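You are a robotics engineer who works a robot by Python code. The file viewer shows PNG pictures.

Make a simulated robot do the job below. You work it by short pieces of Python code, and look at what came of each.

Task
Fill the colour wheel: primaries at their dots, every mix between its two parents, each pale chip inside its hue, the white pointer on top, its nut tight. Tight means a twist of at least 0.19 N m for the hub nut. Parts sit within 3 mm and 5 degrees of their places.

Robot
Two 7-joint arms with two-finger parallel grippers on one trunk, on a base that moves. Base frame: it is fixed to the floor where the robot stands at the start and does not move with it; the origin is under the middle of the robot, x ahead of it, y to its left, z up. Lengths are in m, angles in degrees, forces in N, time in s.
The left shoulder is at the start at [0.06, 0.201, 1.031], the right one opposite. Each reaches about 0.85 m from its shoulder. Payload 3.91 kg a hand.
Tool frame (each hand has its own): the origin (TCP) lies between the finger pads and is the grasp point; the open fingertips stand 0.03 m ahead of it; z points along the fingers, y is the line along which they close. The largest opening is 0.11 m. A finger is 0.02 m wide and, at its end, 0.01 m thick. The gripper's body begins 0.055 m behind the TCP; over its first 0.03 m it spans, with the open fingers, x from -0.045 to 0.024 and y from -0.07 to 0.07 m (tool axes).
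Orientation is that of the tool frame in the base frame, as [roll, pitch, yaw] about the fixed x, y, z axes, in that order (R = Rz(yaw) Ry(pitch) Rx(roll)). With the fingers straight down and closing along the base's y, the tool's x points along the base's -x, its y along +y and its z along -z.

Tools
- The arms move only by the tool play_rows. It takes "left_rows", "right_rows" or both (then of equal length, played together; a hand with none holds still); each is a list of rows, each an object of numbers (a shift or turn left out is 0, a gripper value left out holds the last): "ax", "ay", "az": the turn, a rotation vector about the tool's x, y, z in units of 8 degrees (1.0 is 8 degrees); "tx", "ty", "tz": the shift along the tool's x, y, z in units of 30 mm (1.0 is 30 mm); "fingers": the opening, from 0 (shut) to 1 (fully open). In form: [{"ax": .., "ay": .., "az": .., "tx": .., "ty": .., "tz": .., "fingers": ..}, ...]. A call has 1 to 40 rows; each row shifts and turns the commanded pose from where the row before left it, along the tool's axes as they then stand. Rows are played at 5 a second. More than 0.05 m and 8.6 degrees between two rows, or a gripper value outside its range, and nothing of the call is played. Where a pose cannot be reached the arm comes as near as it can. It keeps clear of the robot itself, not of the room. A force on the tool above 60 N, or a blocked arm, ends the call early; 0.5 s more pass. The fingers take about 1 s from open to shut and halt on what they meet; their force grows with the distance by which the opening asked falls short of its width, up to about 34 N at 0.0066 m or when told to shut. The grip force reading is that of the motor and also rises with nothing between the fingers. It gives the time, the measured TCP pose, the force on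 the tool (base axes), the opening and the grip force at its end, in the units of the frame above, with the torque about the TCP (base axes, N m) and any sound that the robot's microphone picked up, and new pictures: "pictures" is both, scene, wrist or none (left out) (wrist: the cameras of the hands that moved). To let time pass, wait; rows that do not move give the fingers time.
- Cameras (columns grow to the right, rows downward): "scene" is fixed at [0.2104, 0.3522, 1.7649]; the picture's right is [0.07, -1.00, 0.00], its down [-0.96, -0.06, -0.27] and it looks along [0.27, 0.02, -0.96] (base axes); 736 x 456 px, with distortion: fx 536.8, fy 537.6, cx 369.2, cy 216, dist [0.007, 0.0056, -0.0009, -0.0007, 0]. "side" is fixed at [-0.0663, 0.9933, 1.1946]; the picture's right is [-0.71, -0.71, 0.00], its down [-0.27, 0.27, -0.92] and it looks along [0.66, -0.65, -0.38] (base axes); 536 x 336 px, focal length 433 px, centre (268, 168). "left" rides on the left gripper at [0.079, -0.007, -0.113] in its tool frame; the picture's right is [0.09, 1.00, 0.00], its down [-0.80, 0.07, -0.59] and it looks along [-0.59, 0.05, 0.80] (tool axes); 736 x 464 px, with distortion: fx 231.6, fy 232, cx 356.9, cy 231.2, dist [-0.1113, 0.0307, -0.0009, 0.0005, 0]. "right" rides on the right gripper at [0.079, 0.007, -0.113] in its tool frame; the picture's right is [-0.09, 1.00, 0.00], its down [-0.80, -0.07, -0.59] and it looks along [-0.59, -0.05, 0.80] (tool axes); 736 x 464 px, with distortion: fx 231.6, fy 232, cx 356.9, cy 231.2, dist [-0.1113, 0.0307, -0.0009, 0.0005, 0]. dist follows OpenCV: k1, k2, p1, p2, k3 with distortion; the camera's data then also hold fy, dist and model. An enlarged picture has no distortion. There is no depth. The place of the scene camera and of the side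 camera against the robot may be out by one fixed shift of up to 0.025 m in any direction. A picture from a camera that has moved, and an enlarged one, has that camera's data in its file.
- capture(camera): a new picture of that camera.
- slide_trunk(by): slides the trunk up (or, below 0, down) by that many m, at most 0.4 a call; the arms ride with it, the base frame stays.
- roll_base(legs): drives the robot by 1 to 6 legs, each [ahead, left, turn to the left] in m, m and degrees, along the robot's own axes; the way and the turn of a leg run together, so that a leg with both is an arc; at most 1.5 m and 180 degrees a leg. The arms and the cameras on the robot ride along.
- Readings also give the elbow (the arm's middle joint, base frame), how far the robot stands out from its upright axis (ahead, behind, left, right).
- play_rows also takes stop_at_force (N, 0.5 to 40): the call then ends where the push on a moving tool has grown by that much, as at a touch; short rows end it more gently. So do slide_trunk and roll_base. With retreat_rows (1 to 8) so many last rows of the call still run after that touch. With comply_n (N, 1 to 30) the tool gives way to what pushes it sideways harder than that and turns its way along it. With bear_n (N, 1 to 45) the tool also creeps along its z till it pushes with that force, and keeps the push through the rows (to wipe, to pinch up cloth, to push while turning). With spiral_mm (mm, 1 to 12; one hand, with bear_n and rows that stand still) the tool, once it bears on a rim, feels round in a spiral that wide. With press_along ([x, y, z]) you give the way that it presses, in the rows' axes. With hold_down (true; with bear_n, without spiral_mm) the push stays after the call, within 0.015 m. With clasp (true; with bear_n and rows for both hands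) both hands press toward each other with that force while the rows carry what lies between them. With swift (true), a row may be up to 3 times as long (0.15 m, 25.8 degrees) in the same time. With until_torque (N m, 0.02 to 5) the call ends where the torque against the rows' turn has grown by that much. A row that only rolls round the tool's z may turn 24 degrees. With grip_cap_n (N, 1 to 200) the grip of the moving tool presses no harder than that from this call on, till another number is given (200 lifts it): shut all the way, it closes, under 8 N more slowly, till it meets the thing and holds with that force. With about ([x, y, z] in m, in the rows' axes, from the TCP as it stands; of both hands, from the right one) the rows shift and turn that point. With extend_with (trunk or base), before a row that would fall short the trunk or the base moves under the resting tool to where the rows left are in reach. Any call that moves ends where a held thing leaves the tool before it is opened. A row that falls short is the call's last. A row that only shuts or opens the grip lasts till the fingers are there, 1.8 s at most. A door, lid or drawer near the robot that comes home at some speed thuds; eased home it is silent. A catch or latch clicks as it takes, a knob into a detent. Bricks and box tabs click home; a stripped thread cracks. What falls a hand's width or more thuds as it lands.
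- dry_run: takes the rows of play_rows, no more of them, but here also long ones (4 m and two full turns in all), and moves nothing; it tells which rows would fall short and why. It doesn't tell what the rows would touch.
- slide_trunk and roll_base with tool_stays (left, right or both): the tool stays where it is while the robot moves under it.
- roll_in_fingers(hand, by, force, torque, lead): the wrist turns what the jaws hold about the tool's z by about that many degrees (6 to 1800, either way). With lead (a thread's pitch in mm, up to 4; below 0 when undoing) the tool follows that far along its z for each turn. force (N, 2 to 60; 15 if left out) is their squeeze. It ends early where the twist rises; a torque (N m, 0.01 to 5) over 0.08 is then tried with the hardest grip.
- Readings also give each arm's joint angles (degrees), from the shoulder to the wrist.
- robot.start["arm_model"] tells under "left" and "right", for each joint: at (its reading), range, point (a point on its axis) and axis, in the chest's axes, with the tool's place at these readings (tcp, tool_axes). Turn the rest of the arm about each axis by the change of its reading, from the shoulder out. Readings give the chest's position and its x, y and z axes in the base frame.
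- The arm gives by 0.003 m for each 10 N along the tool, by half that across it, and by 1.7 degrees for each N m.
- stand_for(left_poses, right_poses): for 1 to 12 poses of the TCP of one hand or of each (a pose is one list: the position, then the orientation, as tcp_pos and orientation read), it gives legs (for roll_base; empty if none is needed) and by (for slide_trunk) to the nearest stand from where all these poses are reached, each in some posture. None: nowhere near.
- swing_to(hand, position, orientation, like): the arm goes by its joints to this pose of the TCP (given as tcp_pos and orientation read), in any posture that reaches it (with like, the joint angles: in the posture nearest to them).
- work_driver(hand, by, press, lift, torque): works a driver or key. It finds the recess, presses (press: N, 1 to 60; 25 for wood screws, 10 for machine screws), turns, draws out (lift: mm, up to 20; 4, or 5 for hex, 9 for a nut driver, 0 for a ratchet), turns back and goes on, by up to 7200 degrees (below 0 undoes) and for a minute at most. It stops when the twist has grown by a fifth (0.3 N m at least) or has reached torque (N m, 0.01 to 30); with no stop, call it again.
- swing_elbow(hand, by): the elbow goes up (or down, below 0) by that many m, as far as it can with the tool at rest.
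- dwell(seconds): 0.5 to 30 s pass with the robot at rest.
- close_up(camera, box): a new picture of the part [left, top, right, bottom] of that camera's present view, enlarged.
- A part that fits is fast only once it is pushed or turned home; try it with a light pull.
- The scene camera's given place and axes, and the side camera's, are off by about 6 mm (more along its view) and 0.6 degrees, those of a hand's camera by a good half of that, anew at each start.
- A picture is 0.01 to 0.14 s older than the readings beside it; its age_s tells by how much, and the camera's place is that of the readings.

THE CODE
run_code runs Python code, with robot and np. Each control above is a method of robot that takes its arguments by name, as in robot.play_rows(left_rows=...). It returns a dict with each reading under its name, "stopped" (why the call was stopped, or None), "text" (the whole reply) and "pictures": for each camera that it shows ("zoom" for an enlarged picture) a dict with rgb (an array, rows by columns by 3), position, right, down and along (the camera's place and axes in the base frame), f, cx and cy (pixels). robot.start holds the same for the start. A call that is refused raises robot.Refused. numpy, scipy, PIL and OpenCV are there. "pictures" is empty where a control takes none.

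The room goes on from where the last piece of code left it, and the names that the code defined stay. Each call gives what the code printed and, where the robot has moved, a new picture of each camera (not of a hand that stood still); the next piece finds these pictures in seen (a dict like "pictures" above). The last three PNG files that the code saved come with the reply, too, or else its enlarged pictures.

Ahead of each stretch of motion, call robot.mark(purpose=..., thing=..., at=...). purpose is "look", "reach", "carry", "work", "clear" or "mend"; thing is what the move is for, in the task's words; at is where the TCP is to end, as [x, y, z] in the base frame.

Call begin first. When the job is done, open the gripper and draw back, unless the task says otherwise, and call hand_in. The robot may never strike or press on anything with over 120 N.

Request:
begin()

```text
The code runs in /workdir/runs/start0.
clock: 0.0
left_tcp_pos: [0.3632, 0.4065, 1.0244]
left_orientation: [-180.0, -0.2, -179.9]
left_contact_force: [0.1, -0.1, -0.3]
left_moment: [0.0, 0.0, 0.03]
left_gripper_width: 0.11
left_grip_force: 0.1
left_joint angles: [20.1, 4.0, -2.3, 101.0, -19.8, 68.3, -16.1]
left_elbow: [0.0813, 0.3275, 1.3444]
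right_tcp_pos: [0.3755, 0.0395, 1.0434]
right_orientation: [-180.0, 0.0, 179.9]
right_contact_force: [-0.8, 0.3, 0.9]
right_moment: [0.0, 0.01, 0.02]
right_gripper_width: 0.1104
right_grip_force: 0.1
right_joint angles: [-24.4, 33.2, 27.6, 92.1, -28.3, 76.2, 61.5]
right_elbow: [0.2284, -0.2262, 1.325]
trunk travel left (down, up): [-0.475, 0.115]
robot x, y, heading: [-0.0011, 0.0005, -0.0]
stands out: [0.426, 0.287, 0.476, 0.293]
chest position: [0.0011, -0.0, 1.0309]
chest axes: [[1.0, 0.0, -0.0014], [0.0, 1.0, -0.0009], [0.0014, 0.0009, 1.0]]
at 0 s; pictures: scene, right, left, side
```

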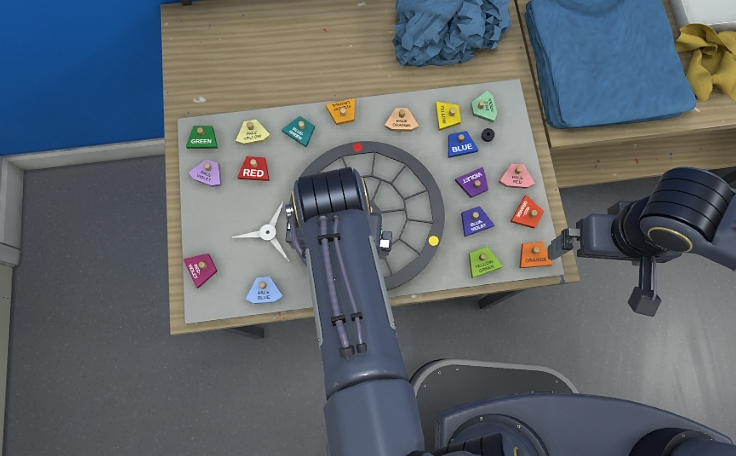

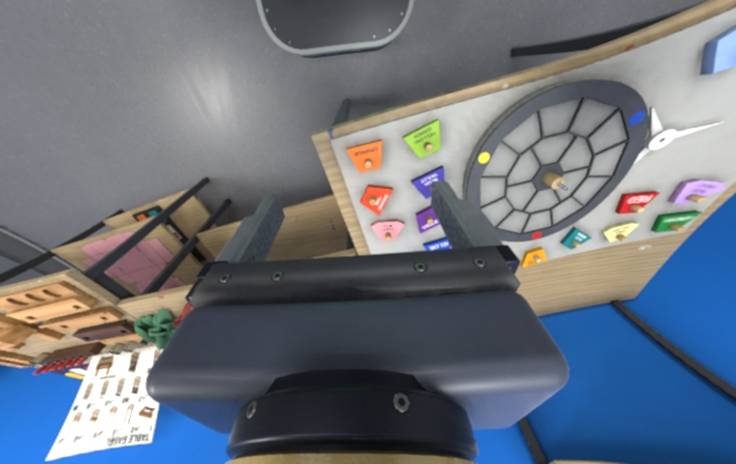

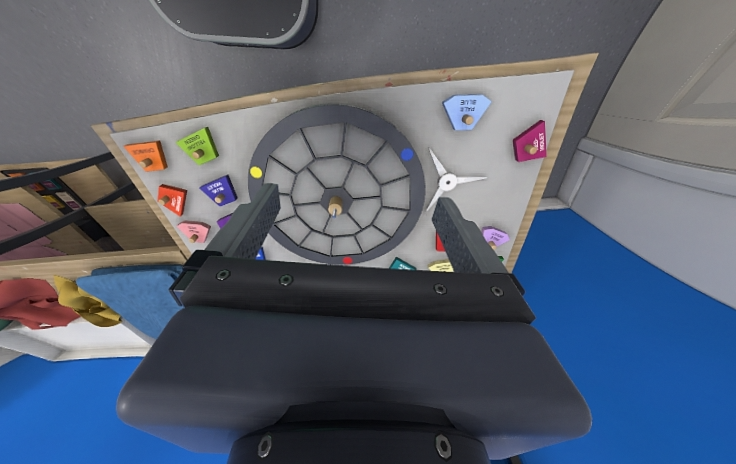

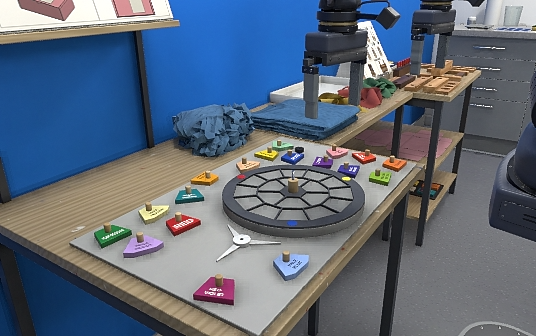

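```python
from PIL import Image
import cv2, json, pickle
s=robot.start
print(s.keys())
for k,v in s['pictures'].items():
    print(k,{a:(b if a!='rgb' else b.shape) for a,b in v.items()})
print(s['arm_model'])
def save(im,name): Image.fromarray(np.asarray(im).astype(np.uint8)).save(name)
Z={}
Z['s1']=robot.close_up(camera='scene',box=[170,80,380,210])['pictures']['zoom']
Z['s2']=robot.close_up(camera='scene',box=[370,75,580,205])['pictures']['zoom']
Z['s3']=robot.close_up(camera='scene',box=[370,170,580,300])['pictures']['zoom']
for k in Z:
    print(k,{a:(b if a!='rgb' else b.shape) for a,b in Z[k].items()})
    save(Z[k]['rgb'],k+'.png')
```

```text
dict_keys(['stopped', 'text', 'clock', 'left_tcp_pos', 'left_orientation', 'left_contact_force', 'left_moment', 'left_gripper_width', 'left_grip_force', 'left_joint angles', 'left_elbow', 'right_tcp_pos', 'right_orientation', 'right_contact_force', 'right_moment', 'right_gripper_width', 'right_grip_force', 'right_joint angles', 'right_elbow', 'trunk travel left (down, up)', 'robot x, y, heading', 'stands out', 'chest position', 'chest axes', 'pictures', 'arm_model'])
scene {'position': array([0.2104, 0.3522, 1.7649]), 'right': array([ 0.0664, -0.9978,  0.    ]), 'down': array([-0.96  , -0.0638, -0.2727]), 'along': array([ 0.2721,  0.0181, -0.9621]), 'f': 536.8, 'cx': 369.2, 'cy': 216.0, 'fy': 537.6, 'dist': array([ 0.007 ,  0.0056, -0.0009, -0.0007,  0.    ]), 'model': 'radial', 'age_s': 0.03, 'rgb': (456, 736, 3)}
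right {'position': array([0.2968, 0.0472, 1.1561]), 'right': array([ 8.93e-02,  9.96e-01, -5.00e-04]), 'down': array([ 0.8019, -0.0716,  0.5931]), 'along': array([ 0.5907, -0.0533, -0.8051]), 'f': 231.6, 'cx': 356.9, 'cy': 231.2, 'fy': 232.0, 'dist': array([-0.1113,  0.0307, -0.0009,  0.0005,  0.    ]), 'model': 'radial', 'age_s': 0.03, 'rgb': (464, 736, 3)}
left {'position': array([0.2842, 0.3993, 1.1366]), 'right': array([-8.990e-02,  9.959e-01, -9.000e-04]), 'down': array([0.8014, 0.0728, 0.5937]), 'along': array([ 0.5914,  0.0527, -0.8046]), 'f': 231.6, 'cx': 356.9, 'cy': 231.2, 'fy': 232.0, 'dist': array([-0.1113,  0.0307, -0.0009,  0.0005,  0.    ]), 'model': 'radial', 'age_s': 0.02, 'rgb': (464, 736, 3)}
side {'position': array([-0.0663,  0.9933,  1.1946]), 'right': array([-0.7056, -0.7086,  0.    ]), 'down': array([-0.2695,  0.2684, -0.9248]), 'along': array([ 0.6554, -0.6525, -0.3804]), 'f': 433.3, 'cx': 268.0, 'cy': 168.0, 'age_s': 0.021, 'rgb': (336, 536, 3)}
{'left': {'at': [20.09, 4.04, -2.35, 100.96, -19.76, 68.27, -16.14], 'range': [[-129.0, 129.0], [-84.0, 118.0], [-147.0, 147.0], [2.0, 152.0], [-164.0, 164.0], [-115.0, 115.0], [-172.0, 172.0]], 'point': [[0.0587, 0.1454, -0.1507], [0.0585, 0.2005, 0.0005], [0.0651, 0.2374, 0.0947], [0.0804, 0.3235, 0.3145], [0.1696, 0.3493, 0.2778], [0.3591, 0.4042, 0.1997], [0.3592, 0.4042, 0.1297]], 'axis': [[-0.0014, 0.3421, 0.9397], [-0.3431, 0.8825, -0.3217], [-0.0649, -0.364, -0.9292], [-0.3812, 0.8695, -0.314], [-0.8931, -0.2585, 0.3683], [-0.2779, 0.9606, 0.0004], [-0.0019, -0.001, 1.0]], 'slides': [False, False, False, False, False, False, False], 'tcp': [0.3595, 0.4044, -0.0053], 'tool_axes': [[-1.0, 0.0, -0.0019], [0.0, 1.0, 0.001], [0.0019, 0.001, -1.0]]}, 'right': {'at': [-24.38, 33.18, 27.62, 92.13, -28.3,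 76.19, 61.46], 'range': [[-129.0, 129.0], [-84.0, 118.0], [-147.0, 147.0], [2.0, 152.0], [-164.0, 164.0], [-115.0, 115.0], [-172.0, 172.0]], 'point': [[0.0587, -0.147, -0.151], [0.0585, -0.2023, 0.0001], [0.1089, -0.21, 0.0878], [0.2266, -0.2279, 0.2923], [0.273, -0.1427, 0.2687], [0.3718, 0.0382, 0.2186], [0.372, 0.0383, 0.1486]], 'axis': [[0.0014, 0.3438, -0.9391], [-0.4133, 0.8553, 0.3125], [0.4972, -0.0756, 0.8644], [-0.7199, 0.5202, 0.4596], [0.4655, 0.8529, -0.2363], [-0.8779, 0.4788, -0.0013], [0.0023, 0.0016, -1.0]], 'slides': [False, False, False, False, False, False, False], 'tcp': [0.3723, 0.0386, 0.0136], 'tool_axes': [[-1.0, 0.0011, -0.0023], [0.0011, 1.0, 0.0016], [0.0023, 0.0016, -1.0]]}}
s1 {'position': array([0.2104, 0.3522, 1.7649]), 'right': array([ 0.0664, -0.9978,  0.    ]), 'down': array([-0.96  , -0.0638, -0.2727]), 'along': array([ 0.2721,  0.0181, -0.9621]), 'f': 1880.6, 'cx': 697.3, 'cy': 475.2, 'age_s': 0.03, 'rgb': (454, 736, 3)}
s2 {'position': array([0.2104, 0.3522, 1.7649]), 'right': array([ 0.0664, -0.9978,  0.    ]), 'down': array([-0.96  , -0.0638, -0.2727]), 'along': array([ 0.2721,  0.0181, -0.9621]), 'f': 1880.6, 'cx': -2.5, 'cy': 492.5, 'age_s': 0.03, 'rgb': (454, 736, 3)}
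s3 {'position': array([0.2104, 0.3522, 1.7649]), 'right': array([ 0.0664, -0.9978,  0.    ]), 'down': array([-0.96  , -0.0638, -0.2727]), 'along': array([ 0.2721,  0.0181, -0.9621]), 'f': 1878.1, 'cx': -2.1, 'cy': 160.6, 'age_s': 0.03, 'rgb': (454, 736, 3)}
at 0 s; pictures: s1.png, s2.png, s3.png
```

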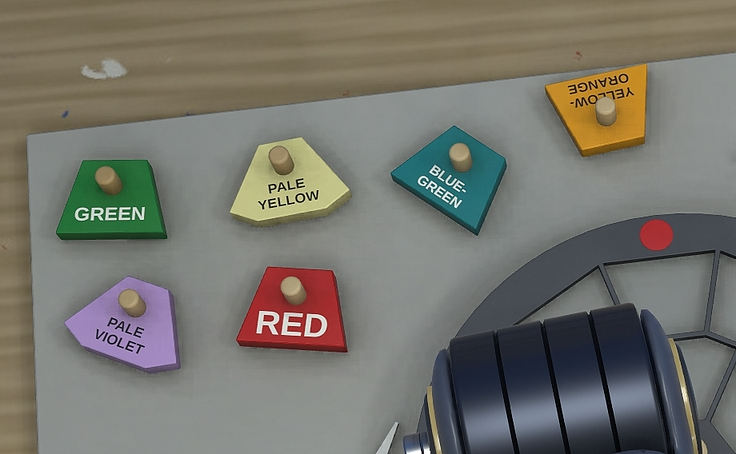

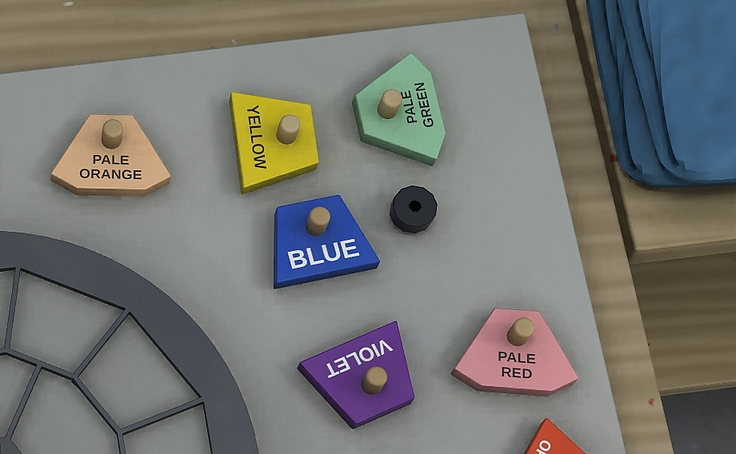

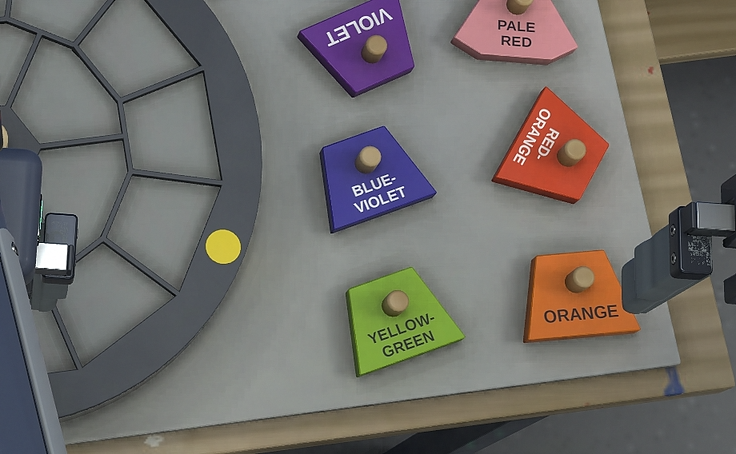

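```python
Z['s4']=robot.close_up(camera='scene',box=[170,190,380,320])['pictures']['zoom']
Z['l1']=robot.close_up(camera='left',box=[210,90,470,275])['pictures']['zoom']
Z['d1']=robot.close_up(camera='side',box=[200,140,380,260])['pictures']['zoom']
for k in ['s4','l1','d1']:
    print(k,{a:(b if a!='rgb' else b.shape) for a,b in Z[k].items()})
    save(Z[k]['rgb'],k+'.png')
```

```text
s4 {'position': array([0.2104, 0.3522, 1.7649]), 'right': array([ 0.0664, -0.9978,  0.    ]), 'down': array([-0.96  , -0.0638, -0.2727]), 'along': array([ 0.2721,  0.0181, -0.9621]), 'f': 1879.4, 'cx': 697.1, 'cy': 90.7, 'age_s': 0.03, 'rgb': (454, 736, 3)}
l1 {'position': array([0.2842, 0.3993, 1.1366]), 'right': array([-8.990e-02,  9.959e-01, -9.000e-04]), 'down': array([0.8014, 0.0728, 0.5937]), 'along': array([ 0.5914,  0.0527, -0.8046]), 'f': 538.4, 'cx': 412.9, 'cy': 353.8, 'age_s': 0.02, 'rgb': (461, 736, 3)}
d1 {'position': array([-0.0663,  0.9933,  1.1946]), 'right': array([-0.7056, -0.7086,  0.    ]), 'down': array([-0.2695,  0.2684, -0.9248]), 'along': array([ 0.6554, -0.6525, -0.3804]), 'f': 1213.3, 'cx': 206.4, 'cy': 78.4, 'age_s': 0.021, 'rgb': (336, 536, 3)}
at 0 s; pictures: s4.png, l1.png, d1.png
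```

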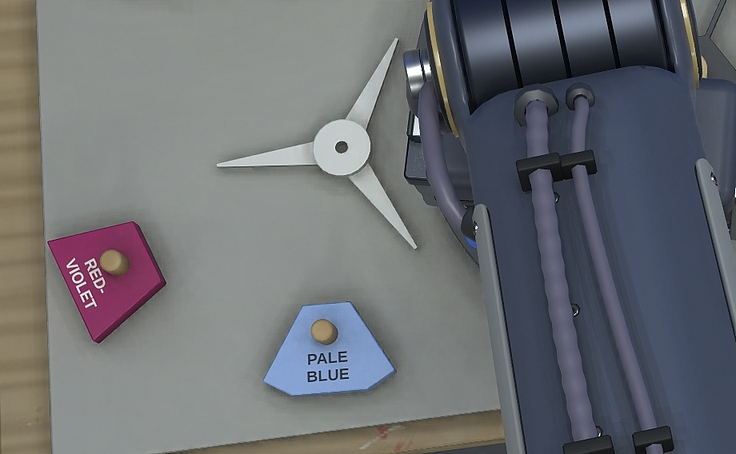

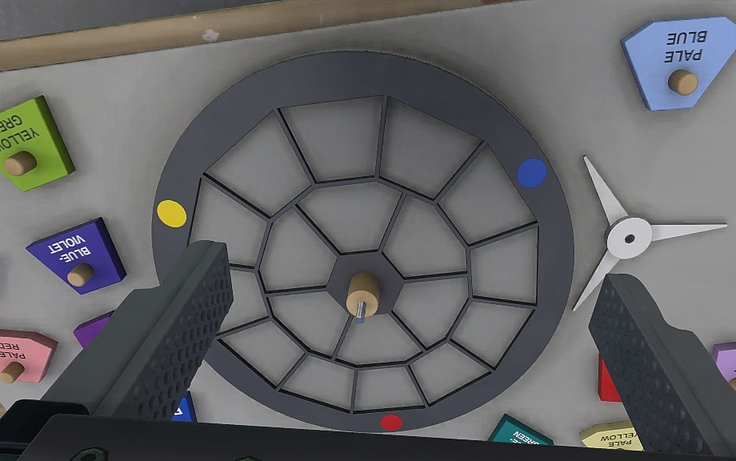

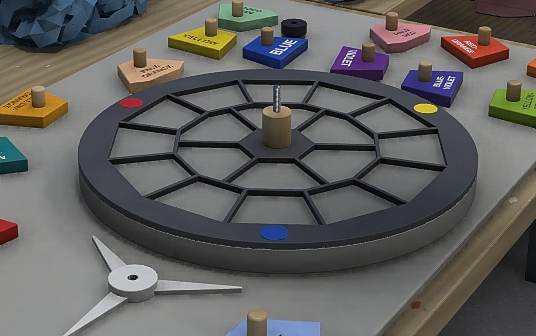

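```python
from scipy.spatial.transform import Rotation as Rot
from scipy.optimize import least_squares
def camR(c):
    R=np.array([c['right'],c['down'],c['along']],float)
    u,_,vt=np.linalg.svd(R); return u@vt
def ray(c,uv):
    uv=np.array(uv,float).reshape(-1,2)
    K=np.array([[c['f'],0,c['cx']],[0,c.get('fy',c['f']),c['cy']],[0,0,1]])
    if 'dist' in c:
        n=cv2.undistortPointsIter(uv.reshape(-1,1,2),K,np.array(c['dist']),None,None,(3,100,1e-9)).reshape(-1,2)
    else:
        n=(uv-[c['cx'],c['cy']])/[c['f'],c.get('fy',c['f'])]
    d=np.c_[n,np.ones(len(n))]@camR(c)
    return d/np.linalg.norm(d,axis=1,keepdims=True)
def onz(c,uv,z):
    d=ray(c,uv); p=np.array(c['position'])
    return p+d*((z-p[2])/d[:,2])[:,None]
def proj(c,P):
    P=np.array(P,float).reshape(-1,3)
    X=(P-np.array(c['position']))@camR(c).T
    x=X[:,0]/X[:,2]; y=X[:,1]/X[:,2]
    if 'dist' in c:
        k1,k2,p1,p2,k3=c['dist']; r2=x*x+y*y; g=1+k1*r2+k2*r2*r2+k3*r2**3
        x,y=x*g+2*p1*x*y+p2*(r2+2*x*x), y*g+p1*(r2+2*y*y)+2*p2*x*y
    return np.c_[c['f']*x+c['cx'],c.get('fy',c['f'])*y+c['cy']]
def tri(obs):
    A=np.zeros((3,3));b=np.zeros(3)
    for c,uv in obs:
        d=ray(c,uv)[0]; M=np.eye(3)-np.outer(d,d); A+=M; b+=M@np.array(c['position'])
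    P=np.linalg.solve(A,b)
    return P,[np.linalg.norm(np.cross(P-np.array(c['position']),ray(c,uv)[0])) for c,uv in obs]
S=s['pictures']
np.set_printoptions(precision=4,suppress=True,linewidth=160)
for n,obs in dict(yellow=[('scene',(433,241)),('left',(256,172)),('right',(484,157)),('side',(346,179))],
   red=[('scene',(357,147)),('left',(347.5,260)),('right',(536.5,235)),('side',(241.5,177))],
   blue=[('left',(407,154)),('right',(637,118)),('side',(291.5,223))]).items():
    print(n,tri([(S[c],uv) for c,uv in obs]), tri([(S[c],uv) for c,uv in obs if c in('left','right')]))
Z['d2']=robot.close_up(camera='side',box=[255,155,335,205])['pictures']['zoom']
Z['d3']=robot.close_up(camera='side',box=[200,215,300,277])['pictures']['zoom']
Z['d4']=robot.close_up(camera='side',box=[250,130,340,186])['pictures']['zoom']
for k in ['d2','d3','d4']:
    save(Z[k]['rgb'],k+'.png')
```

```text
yellow (array([0.4372, 0.2474, 0.7975]), [np.float64(0.006929692208183126), np.float64(0.006319180576657143), np.float64(0.007979269238749151), np.float64(0.006777091244488815)]) (array([0.4372, 0.248 , 0.7844]), [np.float64(0.001529572671928225), np.float64(0.001529572671928276)])
red (array([0.614 , 0.4034, 0.7959]), [np.float64(0.007341172645044746), np.float64(0.007264349531009937), np.float64(0.007841537108305003), np.float64(0.0068809141967941185)]) (array([0.6185, 0.4094, 0.7824]), [np.float64(0.001837753096553969), np.float64(0.001837753096553644)])
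blue (array([0.388 , 0.4774, 0.7981]), [np.float64(0.005688668971582002), np.float64(0.007239868193008683), np.float64(0.006478074780073372)]) (array([0.3901, 0.4866, 0.781 ]), [np.float64(0.00036251097140997814), np.float64(0.00036251097140987677)])
at 0 s; pictures: d2.png, d3.png, d4.png
```

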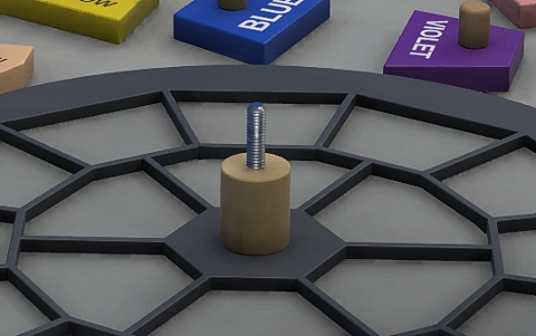

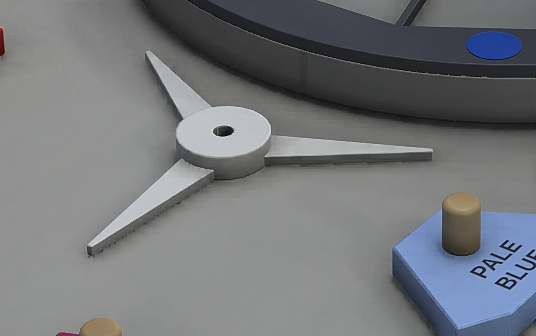

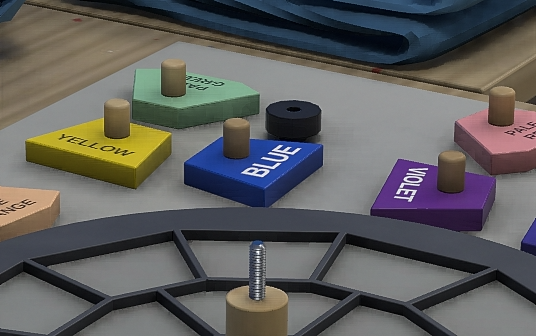

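```python
import time
def mosaic(cam,box,tw,th,F):
    l,t,r,b=box
    nx=int(np.ceil((r-l-tw)/(tw*0.88)))+1; ny=int(np.ceil((b-t-th)/(th*0.88)))+1
    tiles=[]
    for y in np.linspace(t,b-th,max(ny,1)):
        for x in np.linspace(l,r-tw,max(nx,1)):
            tiles.append(robot.close_up(camera=cam,box=[int(x),int(y),int(x)+tw,int(y)+th])['pictures']['zoom'])
    ext=np.array([[(-0.5-z['cx'])/z['f'],(-0.5-z['cy'])/z['f'],(z['rgb'].shape[1]-0.5-z['cx'])/z['f'],(z['rgb'].shape[0]-0.5-z['cy'])/z['f']] for z in tiles])
    x0,y0=ext[:,:2].min(0); x1,y1=ext[:,2:].max(0)
    W=int((x1-x0)*F); H=int((y1-y0)*F); cx=-x0*F; cy=-y0*F
    acc=np.zeros((H,W,3),np.float32); wt=np.zeros((H,W),np.float32)
    for z in tiles:
        k=F/z['f']; M=np.array([[k,0,cx-k*z['cx']],[0,k,cy-k*z['cy']]])
        h,w=z['rgb'].shape[:2]
        ww=np.minimum.outer(np.minimum(np.arange(h),np.arange(h)[::-1]),np.minimum(np.arange(w),np.arange(w)[::-1])).astype(np.float32)**2
        a=cv2.warpAffine(z['rgb'].astype(np.float32),M,(W,H),flags=cv2.INTER_LINEAR); ww=cv2.warpAffine(ww,M,(W,H))
        acc+=a*ww[...,None]; wt+=ww
    im=(acc/np.maximum(wt,1e-6)[...,None]).clip(0,255).astype(np.uint8)
    z=tiles[0]
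    return dict(position=np.array(z['position']),right=z['right'],down=z['down'],along=z['along'],f=F,cx=cx,cy=cy,rgb=im)
t0=time.time()
M0={}
M0['scene']=mosaic('scene',[170,75,580,330],123,76,3200.)
print(time.time()-t0)
M0['left']=mosaic('left',[100,60,600,290],122,77,1300.)
M0['right']=mosaic('right',[330,20,736,280],122,77,1300.)
M0['side']=mosaic('side',[70,130,430,336],89,56,2600.)
print(time.time()-t0,{k:v['rgb'].shape for k,v in M0.items()})
pickle.dump(M0,open('M0.pkl','wb'))
for k in M0: save(M0[k]['rgb'],'m_'+k+'.png')
import os; print(os.getcwd())
```

```text
14.97938871383667
69.85563492774963 {'scene': (1516, 2442, 3), 'left': (1447, 3124, 3), 'right': (1631, 2519, 3), 'side': (1236, 2162, 3)}
/workdir/runs/start0
at 0 s; pictures: none, as the robot has not moved
```

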